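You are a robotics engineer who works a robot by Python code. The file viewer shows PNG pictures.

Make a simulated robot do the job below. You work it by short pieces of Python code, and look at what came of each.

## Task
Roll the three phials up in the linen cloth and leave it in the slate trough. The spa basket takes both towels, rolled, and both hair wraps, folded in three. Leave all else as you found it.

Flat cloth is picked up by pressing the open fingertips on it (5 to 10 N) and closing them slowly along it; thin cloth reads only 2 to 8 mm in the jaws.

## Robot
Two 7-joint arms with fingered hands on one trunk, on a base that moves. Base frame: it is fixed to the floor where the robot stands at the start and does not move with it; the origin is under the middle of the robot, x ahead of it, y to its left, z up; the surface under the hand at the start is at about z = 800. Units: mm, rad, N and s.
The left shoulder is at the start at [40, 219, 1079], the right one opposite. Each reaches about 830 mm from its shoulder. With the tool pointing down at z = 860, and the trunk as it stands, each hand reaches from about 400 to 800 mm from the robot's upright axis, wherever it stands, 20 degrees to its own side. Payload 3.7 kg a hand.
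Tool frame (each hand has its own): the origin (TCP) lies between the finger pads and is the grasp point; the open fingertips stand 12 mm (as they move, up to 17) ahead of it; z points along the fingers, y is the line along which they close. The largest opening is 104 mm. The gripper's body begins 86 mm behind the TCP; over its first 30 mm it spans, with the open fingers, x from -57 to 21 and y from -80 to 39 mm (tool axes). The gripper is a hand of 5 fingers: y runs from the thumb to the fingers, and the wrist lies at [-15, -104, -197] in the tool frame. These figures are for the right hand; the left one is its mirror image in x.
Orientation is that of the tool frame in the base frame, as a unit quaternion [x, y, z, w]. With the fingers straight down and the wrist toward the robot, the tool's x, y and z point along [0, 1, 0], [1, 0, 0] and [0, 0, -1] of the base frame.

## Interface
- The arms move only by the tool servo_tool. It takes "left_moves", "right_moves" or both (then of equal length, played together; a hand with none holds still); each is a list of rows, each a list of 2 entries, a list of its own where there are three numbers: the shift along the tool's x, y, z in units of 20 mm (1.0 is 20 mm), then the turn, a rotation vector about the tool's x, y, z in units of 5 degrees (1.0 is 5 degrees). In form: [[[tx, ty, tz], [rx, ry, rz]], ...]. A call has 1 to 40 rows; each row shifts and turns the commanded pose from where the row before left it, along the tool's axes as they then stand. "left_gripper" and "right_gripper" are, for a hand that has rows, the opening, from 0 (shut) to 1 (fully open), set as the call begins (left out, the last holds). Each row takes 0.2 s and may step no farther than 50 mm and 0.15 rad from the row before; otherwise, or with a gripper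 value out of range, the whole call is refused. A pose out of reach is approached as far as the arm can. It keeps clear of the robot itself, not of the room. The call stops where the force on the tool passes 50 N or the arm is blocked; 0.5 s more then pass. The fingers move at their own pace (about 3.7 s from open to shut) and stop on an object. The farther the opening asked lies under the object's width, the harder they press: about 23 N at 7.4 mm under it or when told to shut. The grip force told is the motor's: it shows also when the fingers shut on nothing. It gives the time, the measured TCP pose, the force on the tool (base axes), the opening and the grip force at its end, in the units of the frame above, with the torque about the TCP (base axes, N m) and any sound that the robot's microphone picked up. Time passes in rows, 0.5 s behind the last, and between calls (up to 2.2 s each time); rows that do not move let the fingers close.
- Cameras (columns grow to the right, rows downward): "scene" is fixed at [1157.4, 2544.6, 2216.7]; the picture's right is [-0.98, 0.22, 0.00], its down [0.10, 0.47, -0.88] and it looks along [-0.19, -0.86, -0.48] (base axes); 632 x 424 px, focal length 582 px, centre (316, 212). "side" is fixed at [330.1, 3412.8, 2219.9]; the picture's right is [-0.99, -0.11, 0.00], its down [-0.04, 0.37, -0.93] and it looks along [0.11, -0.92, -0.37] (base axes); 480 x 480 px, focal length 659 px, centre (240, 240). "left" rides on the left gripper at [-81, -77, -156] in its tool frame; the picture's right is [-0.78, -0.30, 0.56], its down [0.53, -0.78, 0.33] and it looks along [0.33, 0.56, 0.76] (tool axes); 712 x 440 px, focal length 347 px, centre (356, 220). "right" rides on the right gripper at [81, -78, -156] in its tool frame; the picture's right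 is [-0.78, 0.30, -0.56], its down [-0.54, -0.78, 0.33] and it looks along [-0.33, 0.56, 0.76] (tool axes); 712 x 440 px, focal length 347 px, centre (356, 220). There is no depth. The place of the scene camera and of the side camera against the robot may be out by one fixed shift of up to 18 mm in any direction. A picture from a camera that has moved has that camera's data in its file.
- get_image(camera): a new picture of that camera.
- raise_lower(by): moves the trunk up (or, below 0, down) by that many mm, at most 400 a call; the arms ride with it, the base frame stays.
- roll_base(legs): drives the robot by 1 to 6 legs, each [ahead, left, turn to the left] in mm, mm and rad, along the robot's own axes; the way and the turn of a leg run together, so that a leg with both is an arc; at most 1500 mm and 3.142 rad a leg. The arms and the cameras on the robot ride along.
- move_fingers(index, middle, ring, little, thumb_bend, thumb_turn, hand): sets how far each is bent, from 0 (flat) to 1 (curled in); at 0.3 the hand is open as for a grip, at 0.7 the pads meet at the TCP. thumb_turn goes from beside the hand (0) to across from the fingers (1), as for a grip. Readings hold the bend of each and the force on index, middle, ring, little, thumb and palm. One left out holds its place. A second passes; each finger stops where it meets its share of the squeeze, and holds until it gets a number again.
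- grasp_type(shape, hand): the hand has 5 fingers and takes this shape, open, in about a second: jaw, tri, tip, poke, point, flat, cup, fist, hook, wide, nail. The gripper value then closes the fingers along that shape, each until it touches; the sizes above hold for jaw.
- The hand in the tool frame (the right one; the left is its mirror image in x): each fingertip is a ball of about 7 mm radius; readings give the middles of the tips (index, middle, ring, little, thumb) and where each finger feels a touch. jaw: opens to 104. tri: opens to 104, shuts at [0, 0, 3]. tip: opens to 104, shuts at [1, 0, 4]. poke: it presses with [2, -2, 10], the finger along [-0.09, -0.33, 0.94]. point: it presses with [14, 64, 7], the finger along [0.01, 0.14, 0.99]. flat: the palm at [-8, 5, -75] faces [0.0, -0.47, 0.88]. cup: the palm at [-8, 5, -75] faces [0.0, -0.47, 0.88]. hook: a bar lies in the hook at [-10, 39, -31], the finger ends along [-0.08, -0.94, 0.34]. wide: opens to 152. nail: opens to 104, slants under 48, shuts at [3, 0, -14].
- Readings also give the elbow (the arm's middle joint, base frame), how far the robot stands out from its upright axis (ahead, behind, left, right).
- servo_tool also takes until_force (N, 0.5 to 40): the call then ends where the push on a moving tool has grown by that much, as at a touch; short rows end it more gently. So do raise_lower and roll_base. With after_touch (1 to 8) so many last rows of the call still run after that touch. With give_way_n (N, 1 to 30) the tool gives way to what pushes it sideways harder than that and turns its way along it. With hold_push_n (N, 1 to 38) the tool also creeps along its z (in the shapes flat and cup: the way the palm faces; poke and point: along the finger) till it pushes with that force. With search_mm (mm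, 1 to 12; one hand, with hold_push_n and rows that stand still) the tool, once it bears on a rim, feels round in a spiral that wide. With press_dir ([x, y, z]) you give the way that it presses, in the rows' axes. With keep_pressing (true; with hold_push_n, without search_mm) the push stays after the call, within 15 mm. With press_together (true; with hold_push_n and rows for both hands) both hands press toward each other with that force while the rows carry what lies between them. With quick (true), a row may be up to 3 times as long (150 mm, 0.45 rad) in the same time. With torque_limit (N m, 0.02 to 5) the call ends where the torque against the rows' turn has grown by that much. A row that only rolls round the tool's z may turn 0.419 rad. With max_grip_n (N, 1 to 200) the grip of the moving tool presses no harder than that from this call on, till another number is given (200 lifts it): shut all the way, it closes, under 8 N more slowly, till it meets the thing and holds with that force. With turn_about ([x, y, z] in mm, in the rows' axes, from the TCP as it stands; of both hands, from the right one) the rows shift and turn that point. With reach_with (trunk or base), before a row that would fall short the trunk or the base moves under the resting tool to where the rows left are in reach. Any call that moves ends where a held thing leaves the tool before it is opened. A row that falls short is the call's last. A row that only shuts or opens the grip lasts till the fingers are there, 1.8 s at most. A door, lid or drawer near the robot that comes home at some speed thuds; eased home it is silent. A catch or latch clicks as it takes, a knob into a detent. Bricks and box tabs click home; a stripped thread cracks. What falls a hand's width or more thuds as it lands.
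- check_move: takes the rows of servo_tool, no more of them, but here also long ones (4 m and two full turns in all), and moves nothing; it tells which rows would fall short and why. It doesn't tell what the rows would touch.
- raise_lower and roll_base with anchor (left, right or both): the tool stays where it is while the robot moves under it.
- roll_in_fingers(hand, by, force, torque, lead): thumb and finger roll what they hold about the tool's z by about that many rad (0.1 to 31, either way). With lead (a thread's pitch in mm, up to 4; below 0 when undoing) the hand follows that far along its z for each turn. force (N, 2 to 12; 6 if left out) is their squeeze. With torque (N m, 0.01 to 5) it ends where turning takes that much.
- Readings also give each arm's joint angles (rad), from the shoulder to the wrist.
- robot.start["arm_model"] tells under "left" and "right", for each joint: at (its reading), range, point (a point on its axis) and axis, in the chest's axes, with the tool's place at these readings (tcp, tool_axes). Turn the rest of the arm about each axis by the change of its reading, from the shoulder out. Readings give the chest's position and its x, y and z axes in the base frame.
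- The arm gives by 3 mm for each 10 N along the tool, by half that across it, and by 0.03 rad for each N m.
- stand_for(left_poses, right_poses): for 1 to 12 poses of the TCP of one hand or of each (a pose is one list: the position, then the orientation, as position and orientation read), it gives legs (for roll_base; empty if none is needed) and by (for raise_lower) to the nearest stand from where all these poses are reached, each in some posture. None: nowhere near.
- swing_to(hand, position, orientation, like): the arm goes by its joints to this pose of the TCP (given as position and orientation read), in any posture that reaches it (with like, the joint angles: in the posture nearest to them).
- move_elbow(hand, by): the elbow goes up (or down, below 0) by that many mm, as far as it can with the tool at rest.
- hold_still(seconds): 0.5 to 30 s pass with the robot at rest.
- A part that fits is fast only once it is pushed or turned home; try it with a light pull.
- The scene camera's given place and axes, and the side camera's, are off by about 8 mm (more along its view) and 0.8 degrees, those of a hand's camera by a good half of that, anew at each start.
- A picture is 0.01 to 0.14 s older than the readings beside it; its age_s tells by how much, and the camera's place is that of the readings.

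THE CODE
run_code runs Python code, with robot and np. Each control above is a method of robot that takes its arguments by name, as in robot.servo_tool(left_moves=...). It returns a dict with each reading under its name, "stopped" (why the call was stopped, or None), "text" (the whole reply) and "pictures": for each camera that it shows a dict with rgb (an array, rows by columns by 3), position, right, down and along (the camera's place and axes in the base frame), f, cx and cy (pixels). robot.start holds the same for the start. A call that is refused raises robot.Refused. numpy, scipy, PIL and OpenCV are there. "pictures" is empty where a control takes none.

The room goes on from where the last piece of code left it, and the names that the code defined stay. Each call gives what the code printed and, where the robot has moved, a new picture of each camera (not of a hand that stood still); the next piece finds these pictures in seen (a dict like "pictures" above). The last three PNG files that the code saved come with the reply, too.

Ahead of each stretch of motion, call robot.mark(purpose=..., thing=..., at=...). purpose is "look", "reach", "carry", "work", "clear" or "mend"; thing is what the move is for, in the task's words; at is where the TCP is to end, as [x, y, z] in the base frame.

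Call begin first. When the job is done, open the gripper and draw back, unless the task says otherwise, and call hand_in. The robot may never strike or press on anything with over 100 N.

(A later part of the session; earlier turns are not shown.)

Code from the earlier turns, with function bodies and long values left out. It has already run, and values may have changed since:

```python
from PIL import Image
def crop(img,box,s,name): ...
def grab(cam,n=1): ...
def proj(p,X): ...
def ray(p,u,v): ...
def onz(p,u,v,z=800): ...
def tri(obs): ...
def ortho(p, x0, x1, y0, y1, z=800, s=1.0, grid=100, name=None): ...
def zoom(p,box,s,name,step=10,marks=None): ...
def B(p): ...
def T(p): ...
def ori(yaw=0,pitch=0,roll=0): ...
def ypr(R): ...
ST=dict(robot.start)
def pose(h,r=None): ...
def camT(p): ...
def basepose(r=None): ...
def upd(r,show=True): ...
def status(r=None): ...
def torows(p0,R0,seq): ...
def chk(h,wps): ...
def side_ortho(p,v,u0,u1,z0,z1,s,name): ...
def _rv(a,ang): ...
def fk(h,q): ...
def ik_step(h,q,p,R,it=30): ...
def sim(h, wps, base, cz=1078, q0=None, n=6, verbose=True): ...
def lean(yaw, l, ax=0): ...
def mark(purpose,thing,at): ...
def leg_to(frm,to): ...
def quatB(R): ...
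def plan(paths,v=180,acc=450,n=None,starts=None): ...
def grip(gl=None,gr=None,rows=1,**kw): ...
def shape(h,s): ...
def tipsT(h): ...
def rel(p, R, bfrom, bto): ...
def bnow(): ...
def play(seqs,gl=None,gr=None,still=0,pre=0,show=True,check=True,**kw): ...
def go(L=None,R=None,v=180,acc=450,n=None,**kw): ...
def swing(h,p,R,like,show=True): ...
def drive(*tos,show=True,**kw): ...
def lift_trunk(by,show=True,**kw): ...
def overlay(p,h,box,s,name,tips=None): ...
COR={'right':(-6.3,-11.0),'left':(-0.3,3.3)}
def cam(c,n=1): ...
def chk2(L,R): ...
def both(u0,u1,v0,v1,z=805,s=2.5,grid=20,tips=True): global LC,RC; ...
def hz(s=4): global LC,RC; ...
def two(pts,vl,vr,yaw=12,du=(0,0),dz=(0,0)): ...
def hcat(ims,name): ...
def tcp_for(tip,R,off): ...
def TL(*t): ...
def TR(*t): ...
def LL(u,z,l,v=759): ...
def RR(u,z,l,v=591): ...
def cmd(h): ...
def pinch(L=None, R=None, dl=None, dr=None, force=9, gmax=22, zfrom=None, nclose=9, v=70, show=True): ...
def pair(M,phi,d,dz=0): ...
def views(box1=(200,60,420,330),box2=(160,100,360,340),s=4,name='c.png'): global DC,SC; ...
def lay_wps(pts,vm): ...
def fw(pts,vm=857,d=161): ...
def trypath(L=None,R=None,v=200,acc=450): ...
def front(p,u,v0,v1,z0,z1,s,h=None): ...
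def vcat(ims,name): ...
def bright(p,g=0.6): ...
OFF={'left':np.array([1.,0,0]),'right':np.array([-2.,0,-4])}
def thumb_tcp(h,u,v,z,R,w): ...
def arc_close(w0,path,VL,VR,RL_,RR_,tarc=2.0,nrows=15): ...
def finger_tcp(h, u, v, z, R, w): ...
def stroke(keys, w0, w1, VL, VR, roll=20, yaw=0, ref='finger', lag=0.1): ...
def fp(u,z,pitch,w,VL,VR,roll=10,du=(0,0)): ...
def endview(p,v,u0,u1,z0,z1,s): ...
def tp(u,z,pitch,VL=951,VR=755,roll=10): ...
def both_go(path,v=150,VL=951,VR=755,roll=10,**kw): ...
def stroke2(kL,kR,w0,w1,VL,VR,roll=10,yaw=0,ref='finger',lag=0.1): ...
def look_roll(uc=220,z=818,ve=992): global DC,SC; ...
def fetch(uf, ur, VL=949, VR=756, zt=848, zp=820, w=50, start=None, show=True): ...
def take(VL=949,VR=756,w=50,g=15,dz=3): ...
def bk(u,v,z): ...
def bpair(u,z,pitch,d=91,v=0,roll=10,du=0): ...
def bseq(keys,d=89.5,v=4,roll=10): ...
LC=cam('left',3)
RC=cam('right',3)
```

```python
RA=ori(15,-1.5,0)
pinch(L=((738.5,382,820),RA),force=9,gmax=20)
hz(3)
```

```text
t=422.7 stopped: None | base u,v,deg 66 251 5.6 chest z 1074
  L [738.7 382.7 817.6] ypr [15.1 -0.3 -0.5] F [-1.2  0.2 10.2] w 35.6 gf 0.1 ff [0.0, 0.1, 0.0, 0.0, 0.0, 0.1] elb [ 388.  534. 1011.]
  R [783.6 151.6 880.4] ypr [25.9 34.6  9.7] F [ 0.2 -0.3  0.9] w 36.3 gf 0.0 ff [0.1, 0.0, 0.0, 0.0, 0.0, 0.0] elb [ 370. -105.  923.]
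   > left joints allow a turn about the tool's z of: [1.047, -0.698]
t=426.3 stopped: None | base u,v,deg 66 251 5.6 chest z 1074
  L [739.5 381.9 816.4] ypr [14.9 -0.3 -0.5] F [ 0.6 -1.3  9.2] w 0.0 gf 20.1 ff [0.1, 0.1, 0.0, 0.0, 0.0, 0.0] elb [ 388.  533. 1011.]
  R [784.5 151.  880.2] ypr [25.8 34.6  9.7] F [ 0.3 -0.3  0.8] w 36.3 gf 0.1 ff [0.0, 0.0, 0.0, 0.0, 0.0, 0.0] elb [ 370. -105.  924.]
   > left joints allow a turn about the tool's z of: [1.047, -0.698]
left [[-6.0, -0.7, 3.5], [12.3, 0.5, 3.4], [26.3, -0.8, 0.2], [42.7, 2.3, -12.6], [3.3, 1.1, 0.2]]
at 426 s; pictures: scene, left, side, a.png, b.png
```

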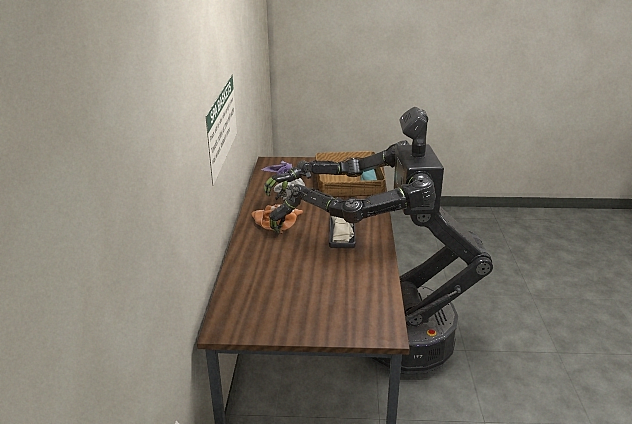

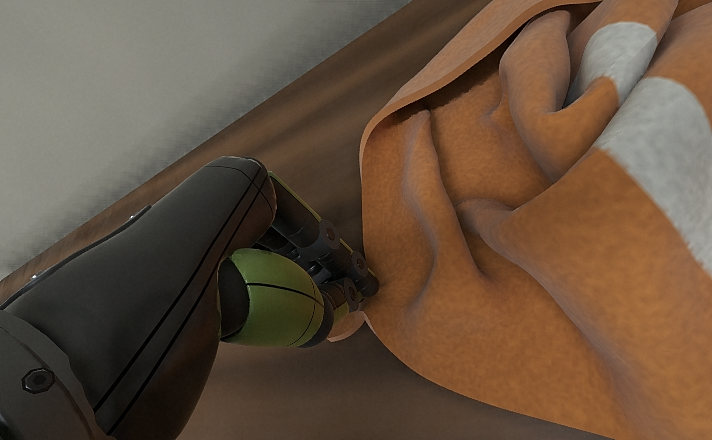

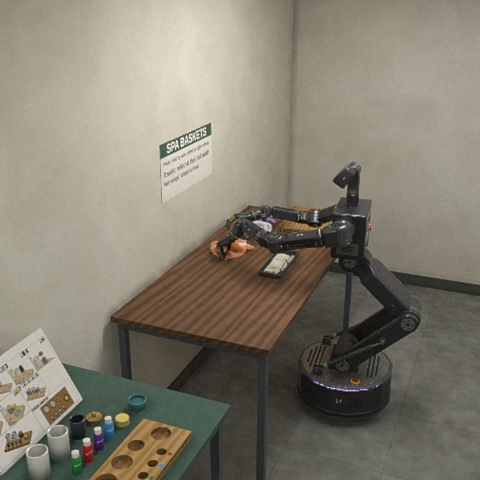

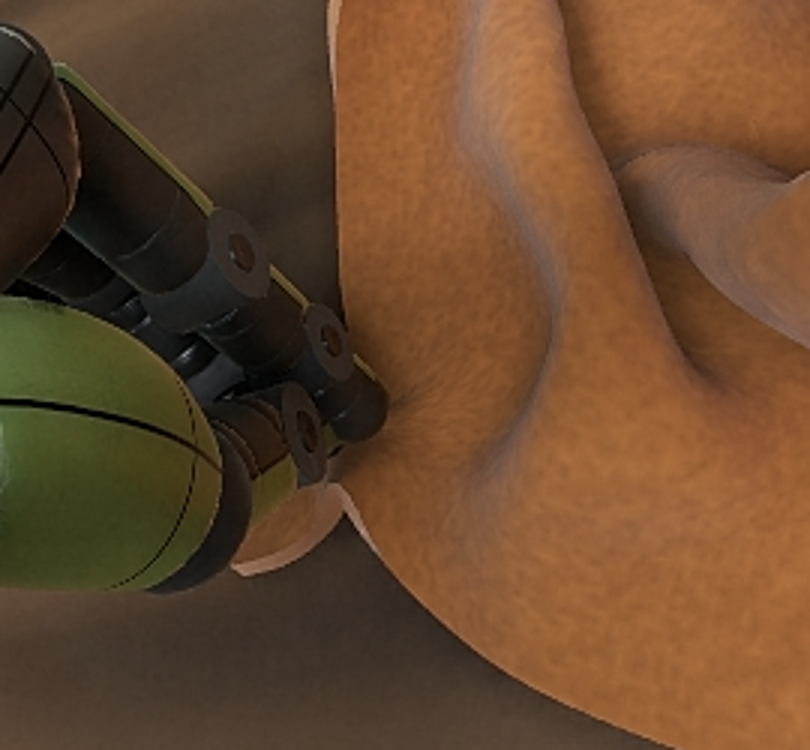

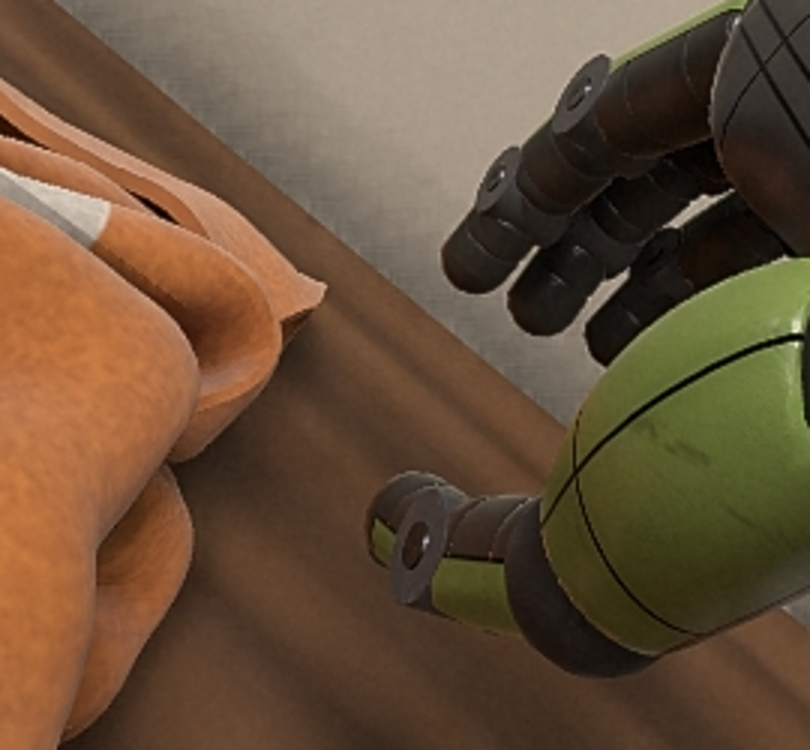

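```python
Lw=[((742,365,900),ori(12,3,0)),((735,320,1080),ori(-10,25,0)),((690,330,1230),ori(-35,45,0)),((640,350,1320),ori(-50,55,0))]
Rw=[((740,110,900),ori(25,38,10)),((650,70,950),ori(28,50,8)),((570,80,1000),ori(32,62,4)),((520,110,1030),ori(35,70,0))]
print(trypath(Lw,Rw,v=220))
b=bnow(); sim('left',Lw,b,cz=1074); sim('right',Rw,b,cz=1074);
```

```text
N=15 every row is in reach
  err 0 0.00 q [ 1.48  0.16 -1.32  1.    0.81 -1.3   0.96] margin 0.56 j2 elbow [ 395.  532. 1053.] wrist [ 627.  356. 1092.]
  err 0 0.00 q [ 1.66  0.29 -1.24  1.3   0.83 -1.12  0.79] margin 0.69 j2 elbow [ 383.  573. 1110.] wrist [ 562.  366. 1215.]
  err 0 0.00 q [ 1.7   0.49 -1.02  1.4   1.25 -0.8   0.28] margin 0.89 j2 elbow [ 354.  631. 1124.] wrist [ 524.  465. 1296.]
  err 0 0.00 q [ 1.71  0.51 -0.78  1.31  1.68 -0.84 -0.15] margin 0.91 j2 elbow [ 348.  639. 1128.] wrist [ 509.  529. 1348.]
  err 0 0.00 q [ 0.8   0.76 -0.65  1.55  1.05 -0.52  0.1 ] margin 0.96 j4 elbow [ 329. -156.  918.] wrist [579. -19. 987.]
  err 0 0.00 q [ 0.44  1.05 -0.41  1.95  0.99 -0.29  0.25] margin 0.56 j4 elbow [ 241. -226.  932.] wrist [480. -68. 994.]
  err 0 0.00 q [ 0.02  0.98  0.01  2.26  0.76 -0.25  0.36] margin 0.25 j4 elbow [ 176. -225.  897.] wrist [ 397.  -62. 1000.]
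  err 0 0.00 q [-0.07  0.76  0.1   2.47  0.6  -0.32  0.33] margin 0.05 j4 elbow [ 152. -183.  844.] wrist [347. -29. 999.]
at 426 s; pictures: scene, side
```

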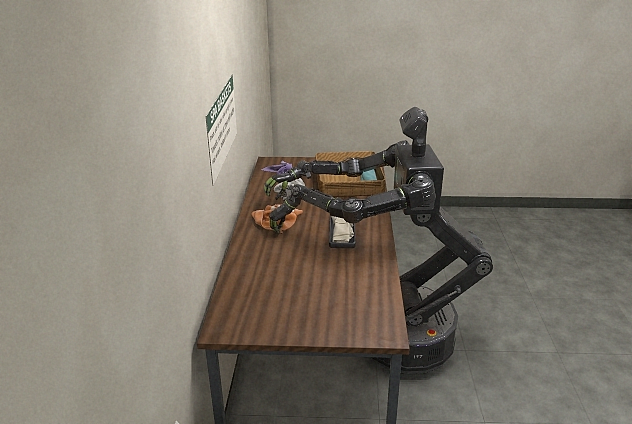

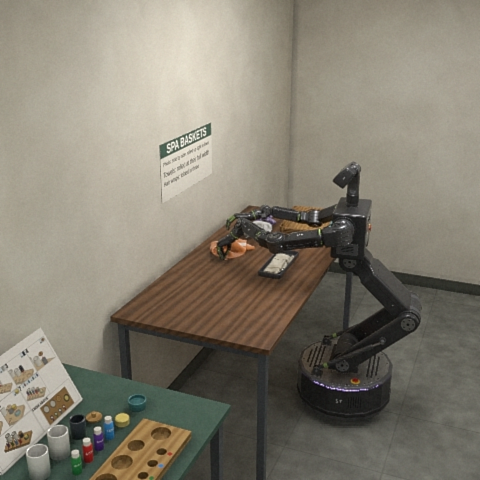

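```python
mark('carry','orange towel',(640,350,1345))
lift_trunk(170)
Lw=[((735,330,1100),ori(-5,15,0)),((690,330,1250),ori(-32,40,0)),((640,350,1345),ori(-50,52,0))]
Rw=[((720,100,1045),ori(27,40,8)),((630,90,1055),ori(30,52,4)),((560,110,1065),ori(35,62,0))]
print(trypath(Lw,Rw,v=220))
go(L=Lw,R=Rw,v=220)
SC=cam('scene',4);DC=cam('side',4);RC=cam('right',2)
hcat([zoom(SC,(250,90,350,250),6,None,step=0),zoom(DC,(200,130,300,290),6,None,step=0)],'c.png')
```

```text
t=428.9 stopped: None | base u,v,deg 66 251 5.6 chest z 1233
  L [738.7 382.1 969.3] ypr [15.1 -0.6 -0.2] F [ 0.1 -1.1 -0.2] w 0.0 gf 3.1 ff [0.0, 0.0, 0.0, 0.0, 0.1, 0.0] elb [ 387.  534. 1168.]
  R [ 785.3  150.7 1038.2] ypr [25.9 34.6  9.7] F [ 0.3 -0.   0.8] w 36.3 gf 0.0 ff [0.0, 0.1, 0.0, 0.0, 0.0, 0.1] elb [ 370. -107. 1084.]
   > right hand out of reach, approached as far as the arm can: row 1
N=13 every row is in reach
t=432.7 stopped: None | base u,v,deg 66 251 5.6 chest z 1234
  L [ 634.8  350.4 1344.6] ypr [-50.2  52.6   0.5] F [ 0.3 -0.6 -0.4] w 0.0 gf 3.1 ff [0.1, 0.0, 0.0, 0.0, 0.0, 0.1] elb [ 310.  693. 1233.]
  R [ 560.8  107.4 1066.7] ypr [35.4 61.6 -0.1] F [0.2 0.1 0.7] w 36.3 gf 0.2 ff [0.0, 0.0, 0.0, 0.0, 0.1, 0.0] elb [ 145. -192. 1013.]
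   > left joints allow a turn about the tool's z of: [2.443, 0.0]
   > right joints allow a turn about the tool's z of: [0.873, -4.538]
at 433 s; pictures: scene, right, left, side, c.png
```

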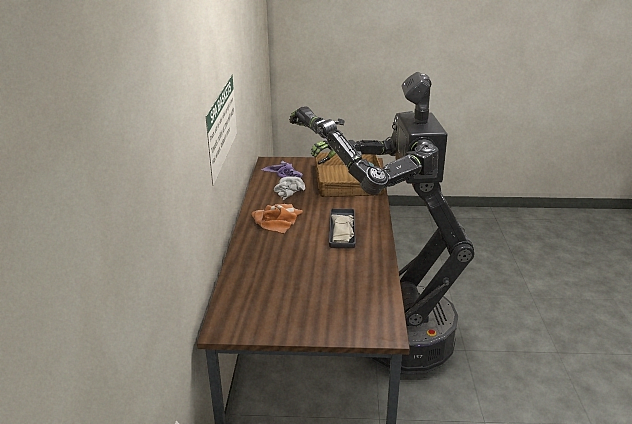

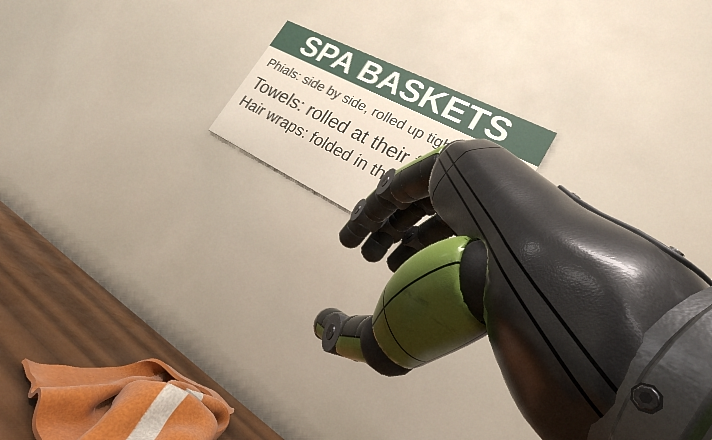

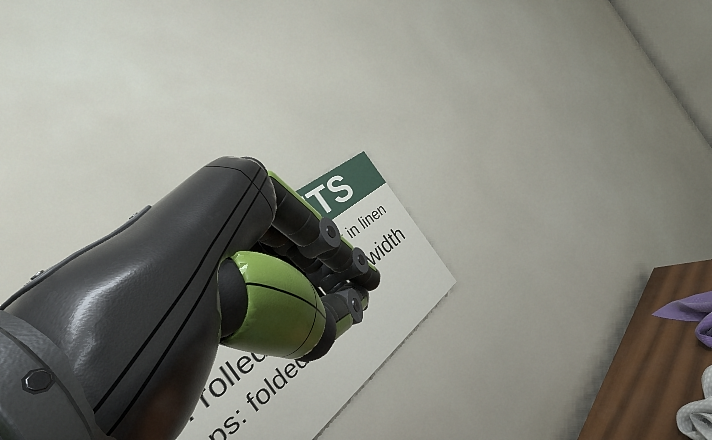

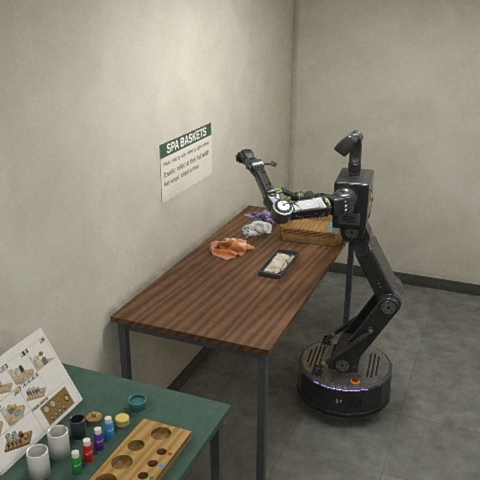

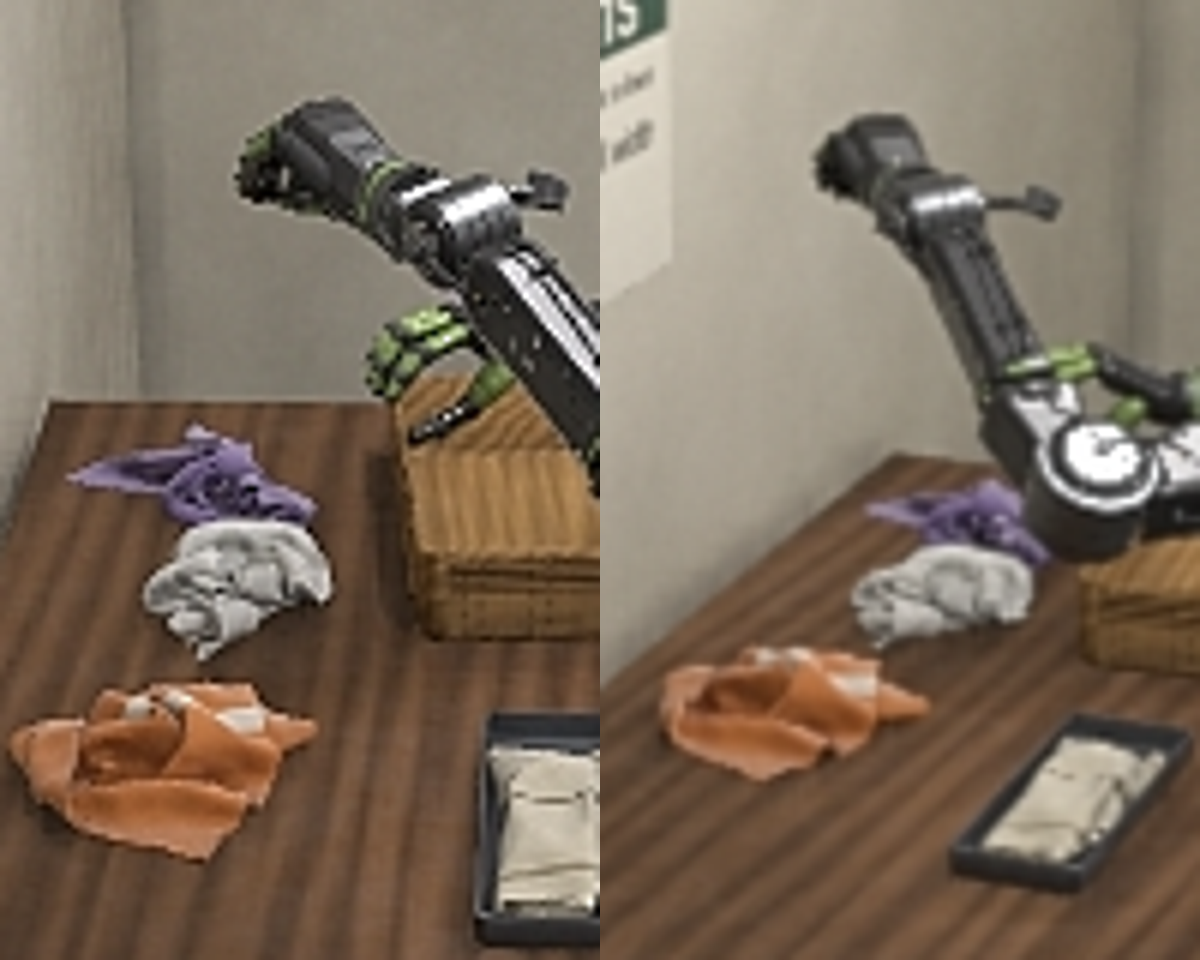

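```python
SC=cam('scene',8)
hcat([ortho(SC,600,950,130,460,808,2.4,grid=40),ortho(RC,600,950,130,460,812,2.4,grid=40)],'a.png')
zoom(RC,(0,330,260,440),5,'b.png',step=0)
print(ST['left_fingertips'],ST['left_bend'])
```

```text
[[-7.0, 3.1, 4.0], [12.3, 3.0, 4.6], [27.6, 4.0, 0.8], [43.2, 6.0, -11.7], [1.4, -4.0, 0.4]] [0.7, 0.71, 0.71, 0.71, 0.68, 1.0]
at 433 s; pictures: a.png, b.png
```

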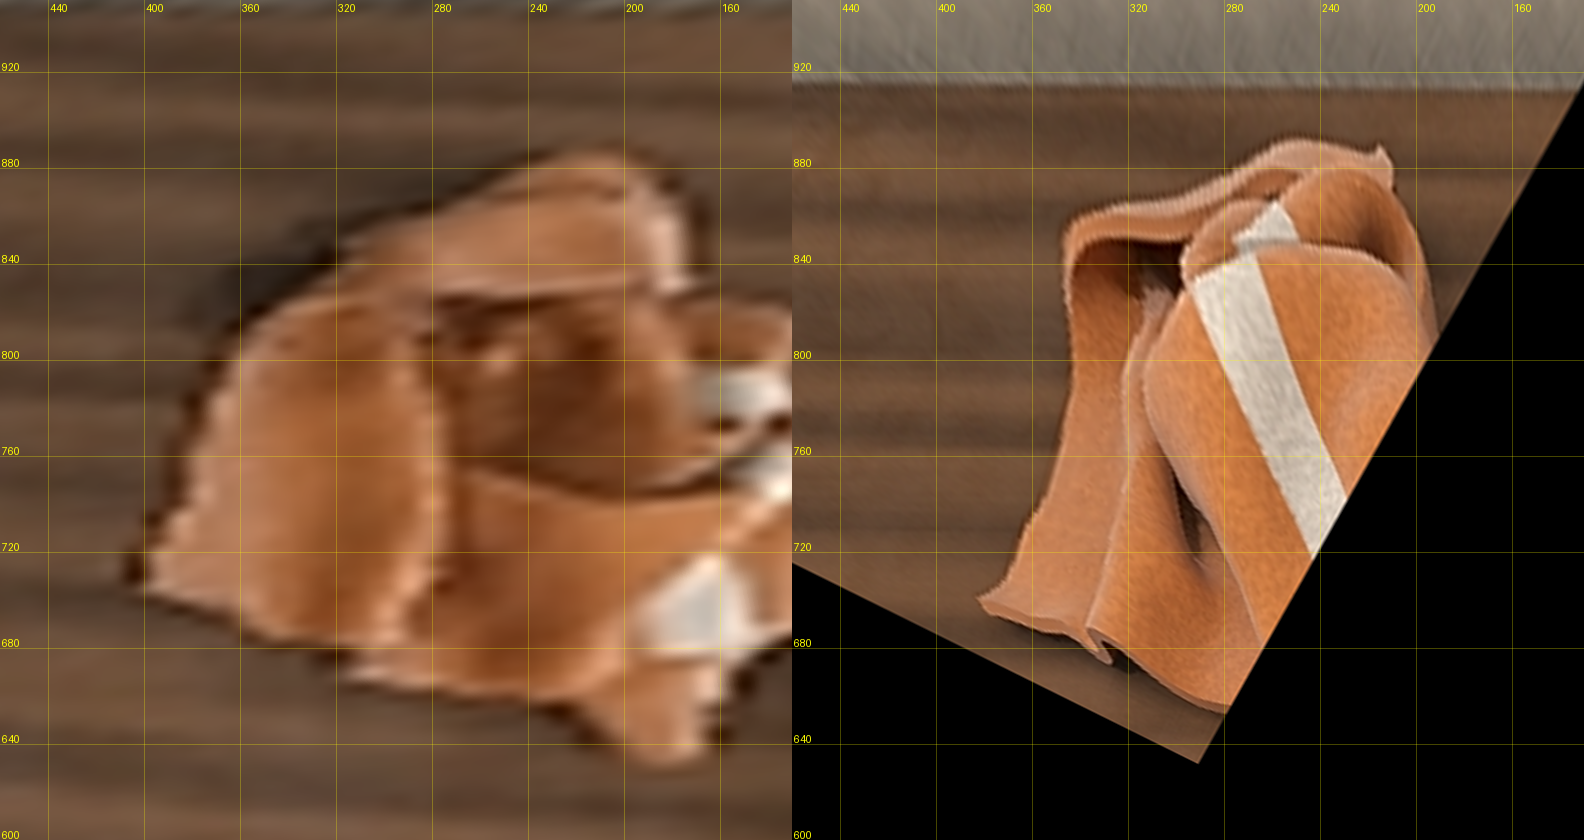

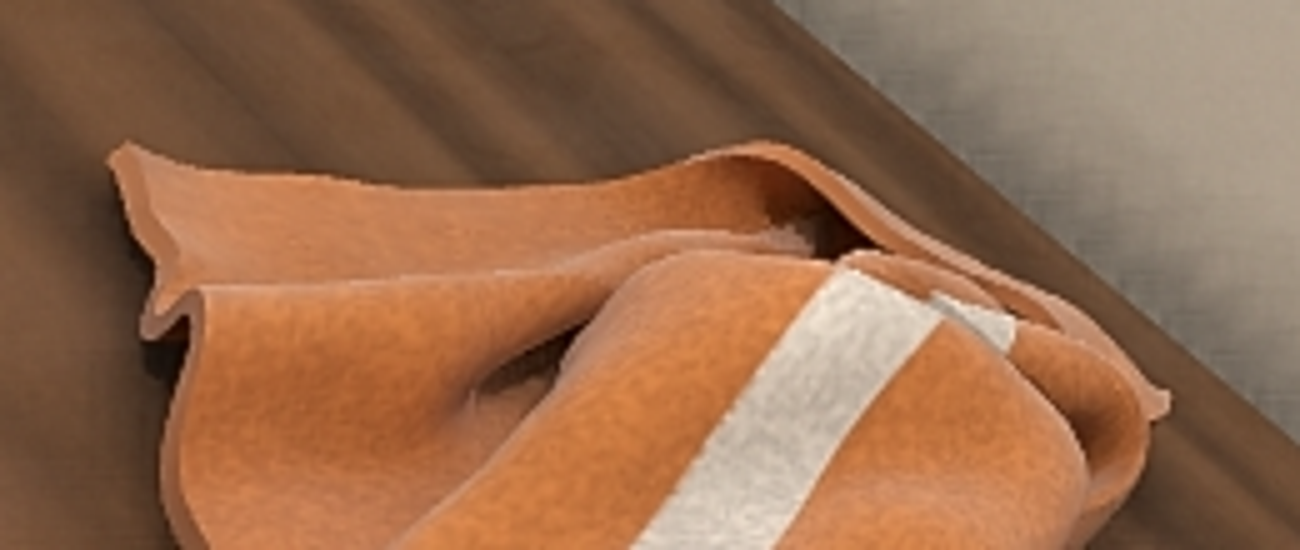

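```python
import inspect
print(status())
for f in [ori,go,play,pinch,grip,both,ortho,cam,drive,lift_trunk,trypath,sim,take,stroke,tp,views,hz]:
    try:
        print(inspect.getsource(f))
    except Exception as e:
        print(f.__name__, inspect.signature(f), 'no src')
```

```text
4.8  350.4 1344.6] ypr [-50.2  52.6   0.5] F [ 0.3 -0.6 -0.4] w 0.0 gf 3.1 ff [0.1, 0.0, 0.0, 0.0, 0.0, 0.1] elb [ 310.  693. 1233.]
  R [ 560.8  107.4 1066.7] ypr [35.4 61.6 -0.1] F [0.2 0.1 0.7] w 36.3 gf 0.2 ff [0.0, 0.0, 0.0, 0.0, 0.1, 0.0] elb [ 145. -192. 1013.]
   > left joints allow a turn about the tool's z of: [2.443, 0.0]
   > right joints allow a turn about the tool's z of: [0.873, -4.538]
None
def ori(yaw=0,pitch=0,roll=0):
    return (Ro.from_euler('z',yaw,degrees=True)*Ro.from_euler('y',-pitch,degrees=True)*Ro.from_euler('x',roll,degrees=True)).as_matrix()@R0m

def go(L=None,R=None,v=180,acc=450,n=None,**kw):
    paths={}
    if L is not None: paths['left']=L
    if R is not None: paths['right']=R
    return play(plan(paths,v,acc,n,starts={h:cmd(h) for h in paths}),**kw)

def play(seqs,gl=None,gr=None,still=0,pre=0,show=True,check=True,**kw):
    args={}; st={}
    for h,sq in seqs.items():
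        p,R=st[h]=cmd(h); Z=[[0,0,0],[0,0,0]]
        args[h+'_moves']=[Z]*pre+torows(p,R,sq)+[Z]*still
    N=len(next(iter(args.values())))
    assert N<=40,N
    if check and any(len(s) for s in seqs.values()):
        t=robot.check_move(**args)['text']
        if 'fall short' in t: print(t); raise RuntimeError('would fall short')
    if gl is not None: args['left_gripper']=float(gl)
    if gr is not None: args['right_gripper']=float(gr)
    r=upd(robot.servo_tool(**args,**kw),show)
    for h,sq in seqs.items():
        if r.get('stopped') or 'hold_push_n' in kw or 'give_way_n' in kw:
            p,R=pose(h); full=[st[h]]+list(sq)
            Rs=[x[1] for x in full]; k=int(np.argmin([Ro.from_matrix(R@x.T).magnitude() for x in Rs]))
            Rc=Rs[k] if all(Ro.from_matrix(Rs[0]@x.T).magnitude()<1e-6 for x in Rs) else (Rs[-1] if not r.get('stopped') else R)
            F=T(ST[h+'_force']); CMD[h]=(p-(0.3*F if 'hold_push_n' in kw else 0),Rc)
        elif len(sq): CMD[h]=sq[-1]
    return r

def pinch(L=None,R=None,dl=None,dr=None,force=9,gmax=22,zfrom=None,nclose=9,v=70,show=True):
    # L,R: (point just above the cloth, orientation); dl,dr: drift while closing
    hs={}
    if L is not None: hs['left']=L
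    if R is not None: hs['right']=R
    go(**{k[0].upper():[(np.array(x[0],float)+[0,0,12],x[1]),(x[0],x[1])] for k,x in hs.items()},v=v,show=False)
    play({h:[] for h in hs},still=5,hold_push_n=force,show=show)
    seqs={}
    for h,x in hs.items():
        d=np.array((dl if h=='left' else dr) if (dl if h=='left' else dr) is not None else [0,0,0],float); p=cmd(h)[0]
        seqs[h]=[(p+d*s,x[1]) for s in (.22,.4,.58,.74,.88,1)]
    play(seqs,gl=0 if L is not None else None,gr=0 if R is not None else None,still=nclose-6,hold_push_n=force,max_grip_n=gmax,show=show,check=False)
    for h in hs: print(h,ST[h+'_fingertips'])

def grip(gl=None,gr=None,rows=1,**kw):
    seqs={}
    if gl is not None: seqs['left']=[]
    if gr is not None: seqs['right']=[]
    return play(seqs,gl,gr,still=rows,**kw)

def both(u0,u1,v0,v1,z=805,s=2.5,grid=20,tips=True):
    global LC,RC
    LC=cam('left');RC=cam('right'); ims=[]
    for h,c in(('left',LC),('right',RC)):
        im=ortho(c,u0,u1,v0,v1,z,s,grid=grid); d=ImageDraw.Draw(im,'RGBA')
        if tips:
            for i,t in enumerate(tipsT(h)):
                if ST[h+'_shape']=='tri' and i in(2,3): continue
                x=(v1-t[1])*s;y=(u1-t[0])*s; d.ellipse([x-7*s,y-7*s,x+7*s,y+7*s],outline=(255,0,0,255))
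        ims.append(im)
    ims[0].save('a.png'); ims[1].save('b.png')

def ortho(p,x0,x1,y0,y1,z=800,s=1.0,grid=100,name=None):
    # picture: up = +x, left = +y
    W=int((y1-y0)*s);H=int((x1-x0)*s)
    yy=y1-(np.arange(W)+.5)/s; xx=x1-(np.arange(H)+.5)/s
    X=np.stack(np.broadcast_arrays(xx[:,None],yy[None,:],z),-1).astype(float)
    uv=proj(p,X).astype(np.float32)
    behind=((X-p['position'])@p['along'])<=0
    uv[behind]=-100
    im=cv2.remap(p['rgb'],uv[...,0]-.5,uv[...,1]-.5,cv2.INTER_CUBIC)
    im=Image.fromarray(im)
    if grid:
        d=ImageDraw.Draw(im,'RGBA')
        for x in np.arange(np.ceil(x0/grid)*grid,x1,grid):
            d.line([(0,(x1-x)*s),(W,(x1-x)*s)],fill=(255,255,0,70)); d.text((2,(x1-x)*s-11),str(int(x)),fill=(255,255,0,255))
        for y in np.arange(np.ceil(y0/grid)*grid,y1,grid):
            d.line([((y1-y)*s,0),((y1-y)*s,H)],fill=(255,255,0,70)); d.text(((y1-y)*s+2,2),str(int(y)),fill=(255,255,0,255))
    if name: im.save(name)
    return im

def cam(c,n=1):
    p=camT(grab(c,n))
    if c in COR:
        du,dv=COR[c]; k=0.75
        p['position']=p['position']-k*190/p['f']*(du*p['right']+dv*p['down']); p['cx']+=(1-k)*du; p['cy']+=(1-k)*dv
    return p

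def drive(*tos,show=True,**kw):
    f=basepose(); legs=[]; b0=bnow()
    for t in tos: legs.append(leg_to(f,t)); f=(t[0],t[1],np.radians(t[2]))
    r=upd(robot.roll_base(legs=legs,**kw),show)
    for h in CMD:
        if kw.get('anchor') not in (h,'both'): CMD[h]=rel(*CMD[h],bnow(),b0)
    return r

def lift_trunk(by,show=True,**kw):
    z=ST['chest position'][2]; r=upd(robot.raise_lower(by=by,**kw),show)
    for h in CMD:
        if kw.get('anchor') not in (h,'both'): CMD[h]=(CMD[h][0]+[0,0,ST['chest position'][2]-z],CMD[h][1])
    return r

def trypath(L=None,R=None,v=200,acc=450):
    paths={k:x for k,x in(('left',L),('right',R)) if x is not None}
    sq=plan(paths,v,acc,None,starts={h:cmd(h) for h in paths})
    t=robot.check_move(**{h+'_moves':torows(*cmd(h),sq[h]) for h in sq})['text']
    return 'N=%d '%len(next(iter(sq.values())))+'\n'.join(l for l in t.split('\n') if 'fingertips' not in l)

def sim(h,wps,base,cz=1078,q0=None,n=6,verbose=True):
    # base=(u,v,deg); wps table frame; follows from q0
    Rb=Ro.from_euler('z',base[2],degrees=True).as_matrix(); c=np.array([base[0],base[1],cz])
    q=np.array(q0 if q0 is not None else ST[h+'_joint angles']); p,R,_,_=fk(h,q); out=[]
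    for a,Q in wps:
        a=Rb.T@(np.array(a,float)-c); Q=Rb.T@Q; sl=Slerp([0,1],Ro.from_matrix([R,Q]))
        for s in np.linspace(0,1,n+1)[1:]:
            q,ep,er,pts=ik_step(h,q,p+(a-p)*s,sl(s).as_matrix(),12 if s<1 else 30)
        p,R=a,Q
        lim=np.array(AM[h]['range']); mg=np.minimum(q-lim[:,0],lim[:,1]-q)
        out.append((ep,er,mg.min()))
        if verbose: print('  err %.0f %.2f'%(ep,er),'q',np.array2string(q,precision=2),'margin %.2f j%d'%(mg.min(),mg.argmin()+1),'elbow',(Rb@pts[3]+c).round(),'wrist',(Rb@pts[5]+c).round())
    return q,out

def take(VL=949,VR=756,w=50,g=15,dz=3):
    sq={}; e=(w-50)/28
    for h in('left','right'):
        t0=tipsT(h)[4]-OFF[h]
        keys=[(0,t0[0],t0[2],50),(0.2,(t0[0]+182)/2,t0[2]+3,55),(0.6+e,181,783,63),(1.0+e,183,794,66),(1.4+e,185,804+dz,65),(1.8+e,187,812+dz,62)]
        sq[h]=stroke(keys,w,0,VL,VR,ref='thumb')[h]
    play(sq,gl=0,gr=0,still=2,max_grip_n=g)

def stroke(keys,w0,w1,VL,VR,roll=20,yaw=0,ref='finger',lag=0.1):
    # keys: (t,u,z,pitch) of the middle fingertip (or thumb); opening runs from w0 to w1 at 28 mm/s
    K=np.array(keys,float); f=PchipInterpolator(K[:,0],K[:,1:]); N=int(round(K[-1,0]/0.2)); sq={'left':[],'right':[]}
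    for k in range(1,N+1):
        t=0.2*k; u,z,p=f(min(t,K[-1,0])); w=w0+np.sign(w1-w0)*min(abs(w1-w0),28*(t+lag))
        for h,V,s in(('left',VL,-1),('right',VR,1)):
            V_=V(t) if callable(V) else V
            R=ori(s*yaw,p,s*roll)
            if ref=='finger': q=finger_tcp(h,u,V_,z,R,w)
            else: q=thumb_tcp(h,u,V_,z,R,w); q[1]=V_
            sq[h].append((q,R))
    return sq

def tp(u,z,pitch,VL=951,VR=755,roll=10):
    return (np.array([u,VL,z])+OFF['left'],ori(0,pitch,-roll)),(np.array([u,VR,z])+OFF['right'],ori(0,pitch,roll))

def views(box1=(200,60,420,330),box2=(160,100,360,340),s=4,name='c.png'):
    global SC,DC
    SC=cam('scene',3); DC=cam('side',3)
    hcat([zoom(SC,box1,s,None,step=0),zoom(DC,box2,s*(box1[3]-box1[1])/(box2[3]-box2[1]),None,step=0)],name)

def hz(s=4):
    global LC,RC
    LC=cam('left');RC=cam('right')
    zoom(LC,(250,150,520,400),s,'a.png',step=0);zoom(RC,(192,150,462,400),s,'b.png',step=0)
at 433 s; pictures: none, as the robot has not moved
```

```python
SC=cam('scene',4); DC=cam('side',4); LC=cam('left',2); RC=cam('right',2)
ims=[ortho(c,560,960,60,480,808,1.6,grid=40) for c in (SC,DC,RC)]
hcat(ims,'a.png')
hcat([Image.fromarray(LC['rgb']),Image.fromarray(RC['rgb'])],'b.png')
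hcat([Image.fromarray(SC['rgb']).resize((1264,848)),],'c.png')
```

```text
at 433 s; pictures: b.png, c.png
```

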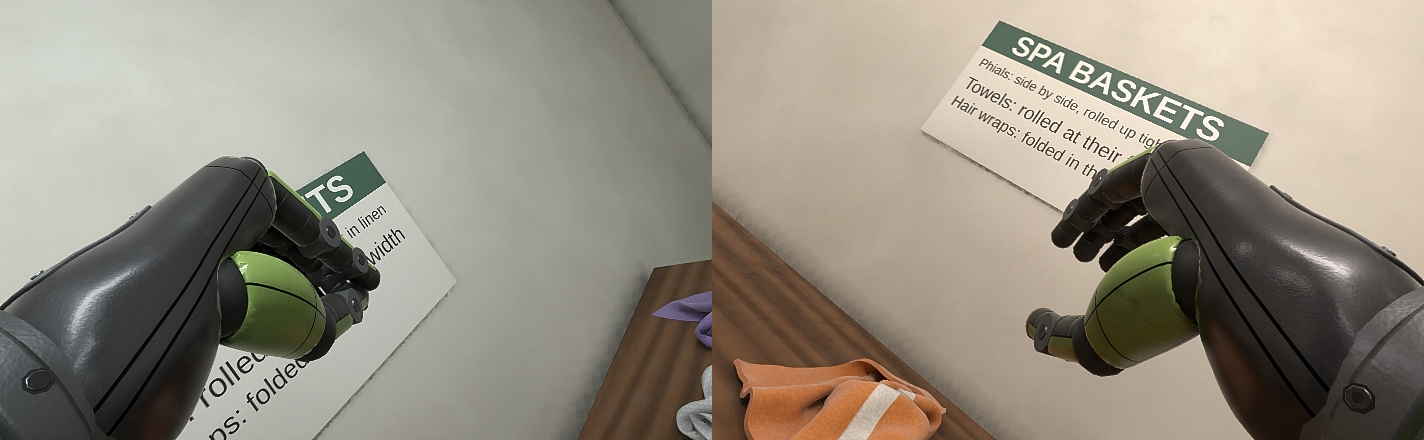

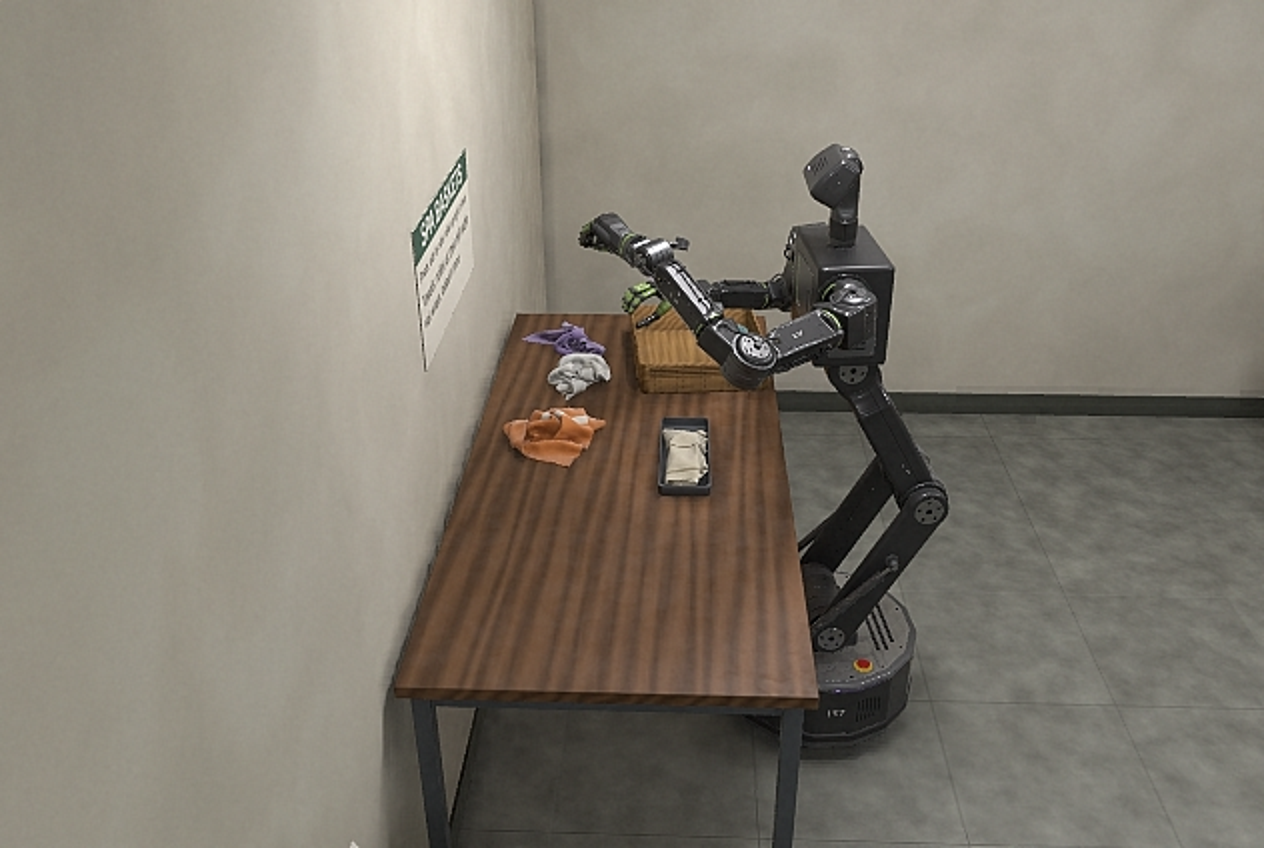

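View a.png

```text
The path a.png is not an absolute path, it should start with `/`. Maybe you meant /a.png?
```

```python
ims=[ortho(c,580,920,100,440,808,2.2,grid=40) for c in (SC,RC)]
hcat(ims,'a.png')
hcat([zoom(SC,(240,190,320,245),9,None,step=0),zoom(RC,(0,340,260,440),3.5,None,step=0)],'b.png')
```

```text
at 433 s; pictures: a.png, b.png
```

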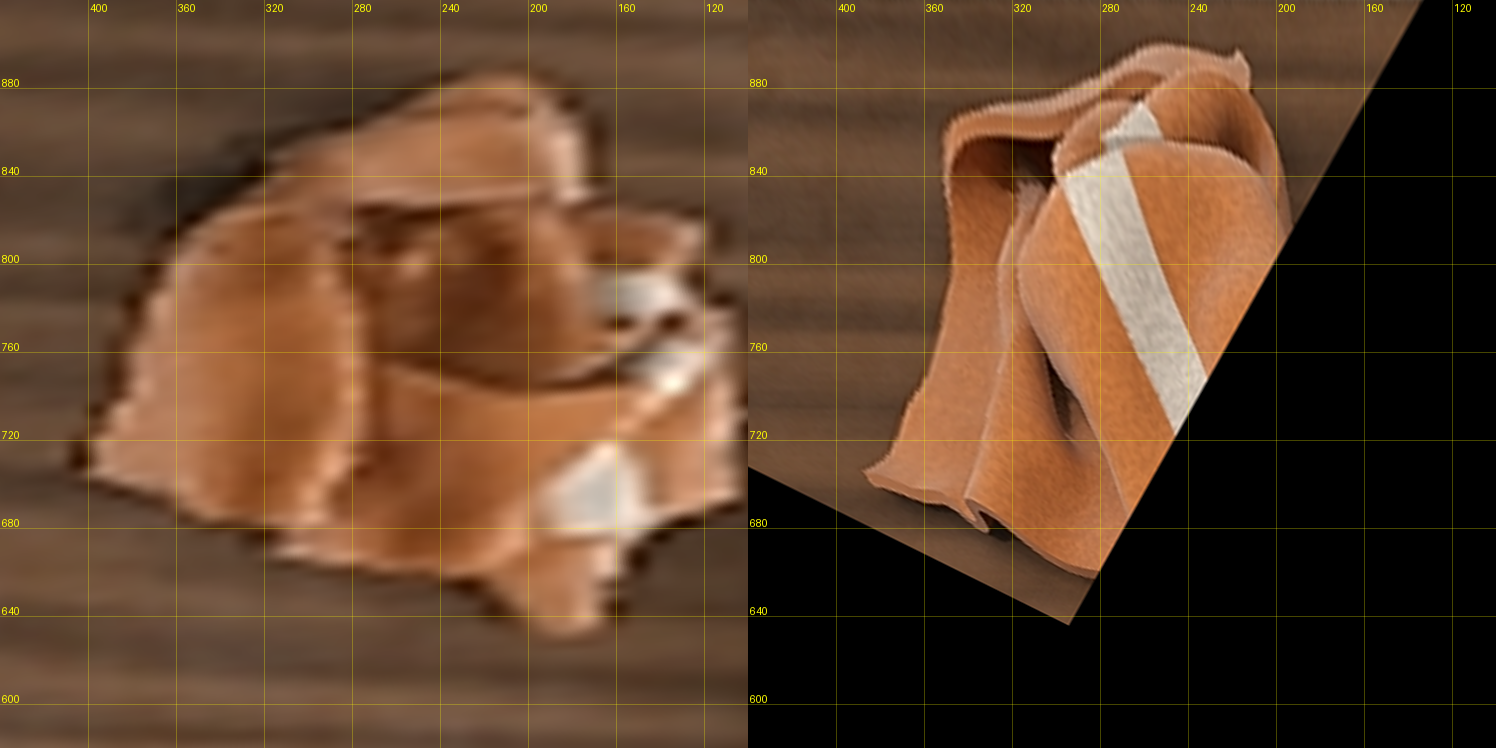

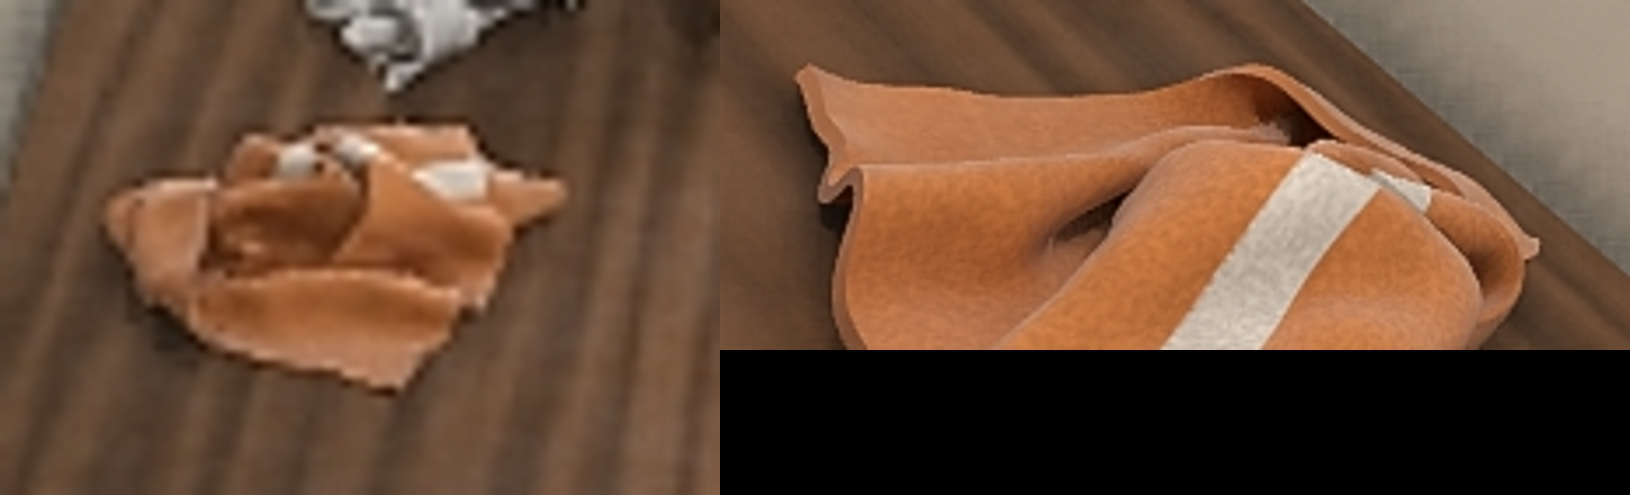

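```python
for cz in (1170,1150):
    print(cz); sim('left',[((690,360,1050),ori(-25,25,0)),((735,355,860),ori(-8,-1.5,0)),((735,355,810),ori(-8,-1.5,0)),((690,360,1050),ori(-25,25,0)),((635,350,1345),ori(-50,52,0))],bnow_deg() if 'bnow_deg' in globals() else (66,251,5.6),cz=cz)
print(OFF, COR)
```

```text
1170
  err 0 0.00 q [ 1.43  0.6  -1.33  1.61  0.89 -0.79  0.65] margin 0.90 j4 elbow [ 337.  660. 1139.] wrist [ 535.  449. 1185.]
  err 0 0.00 q [ 1.31  0.15 -1.43  0.85  1.   -0.93  0.57] margin 0.55 j2 elbow [ 386.  530. 1094.] wrist [ 639.  384. 1060.]
  err 0 0.00 q [ 1.23  0.1  -1.43  0.73  0.96 -0.83  0.53] margin 0.50 j2 elbow [ 382.  513. 1069.] wrist [ 639.  384. 1010.]
  err 0 0.00 q [ 1.41  0.6  -1.3   1.61  0.88 -0.8   0.63] margin 0.90 j4 elbow [ 337.  659. 1133.] wrist [ 535.  449. 1185.]
  err 0 0.00 q [ 1.65  0.65 -0.95  1.49  1.75 -0.69 -0.13] margin 1.02 j4 elbow [ 326.  674. 1203.] wrist [ 505.  528. 1384.]
1150
  err 0 0.00 q [ 1.48  0.6  -1.33  1.6   0.94 -0.81  0.64] margin 0.91 j4 elbow [ 338.  660. 1131.] wrist [ 535.  449. 1185.]
  err 0 0.00 q [ 1.35  0.17 -1.44  0.88  1.02 -0.96  0.58] margin 0.57 j2 elbow [ 388.  534. 1085.] wrist [ 639.  384. 1060.]
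  err 0 0.00 q [ 1.27  0.13 -1.44  0.78  0.98 -0.87  0.56] margin 0.53 j2 elbow [ 384.  521. 1059.] wrist [ 639.  384. 1010.]
  err 0 0.00 q [ 1.45  0.6  -1.29  1.6   0.93 -0.83  0.62] margin 0.91 j4 elbow [ 339.  659. 1125.] wrist [ 535.  449. 1185.]
  err 0 0.00 q [ 1.68  0.62 -0.93  1.44  1.75 -0.73 -0.13] margin 1.02 j2 elbow [ 331.  666. 1193.] wrist [ 505.  528. 1384.]
{'left': array([5., 0., 0.]), 'right': array([-1.,  0., -3.])} {'right': (-6.3, -11.0), 'left': (-0.3, 3.3)}
at 433 s; pictures: none, as the robot has not moved
```

```python
mark('reach','orange towel',(738,352,815))
lift_trunk(-64,show=False)
go(L=[((690,358,1050),ori(-25,25,0)),((733,352,868),ori(-8,-1.5,0))],v=230,gl=42/104)
both(640,860,270,440,808,3.5,20)
SC=cam('scene',3)
```

```text
t=437.4 stopped: None | base u,v,deg 66 251 5.6 chest z 1170
  L [738.9 351.9 869.5] ypr [-7.7 -0.8 -0. ] F [ 0.4 -0.9 -0.2] w 43.2 gf 0.0 ff [0.0, 0.0, 0.0, 0.1, 0.1, 0.1] elb [ 385.  530. 1091.]
  R [ 560.3  106.8 1002.5] ypr [35.2 61.7  0.1] F [ 0.  -0.4  0.7] w 36.3 gf 0.0 ff [0.0, 0.0, 0.1, 0.0, 0.1, 0.0] elb [ 145. -193.  949.]
   > left joints allow a turn about the tool's z of: [0.698, -0.873]
at 437 s; pictures: scene, right, left, side, a.png, b.png
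```

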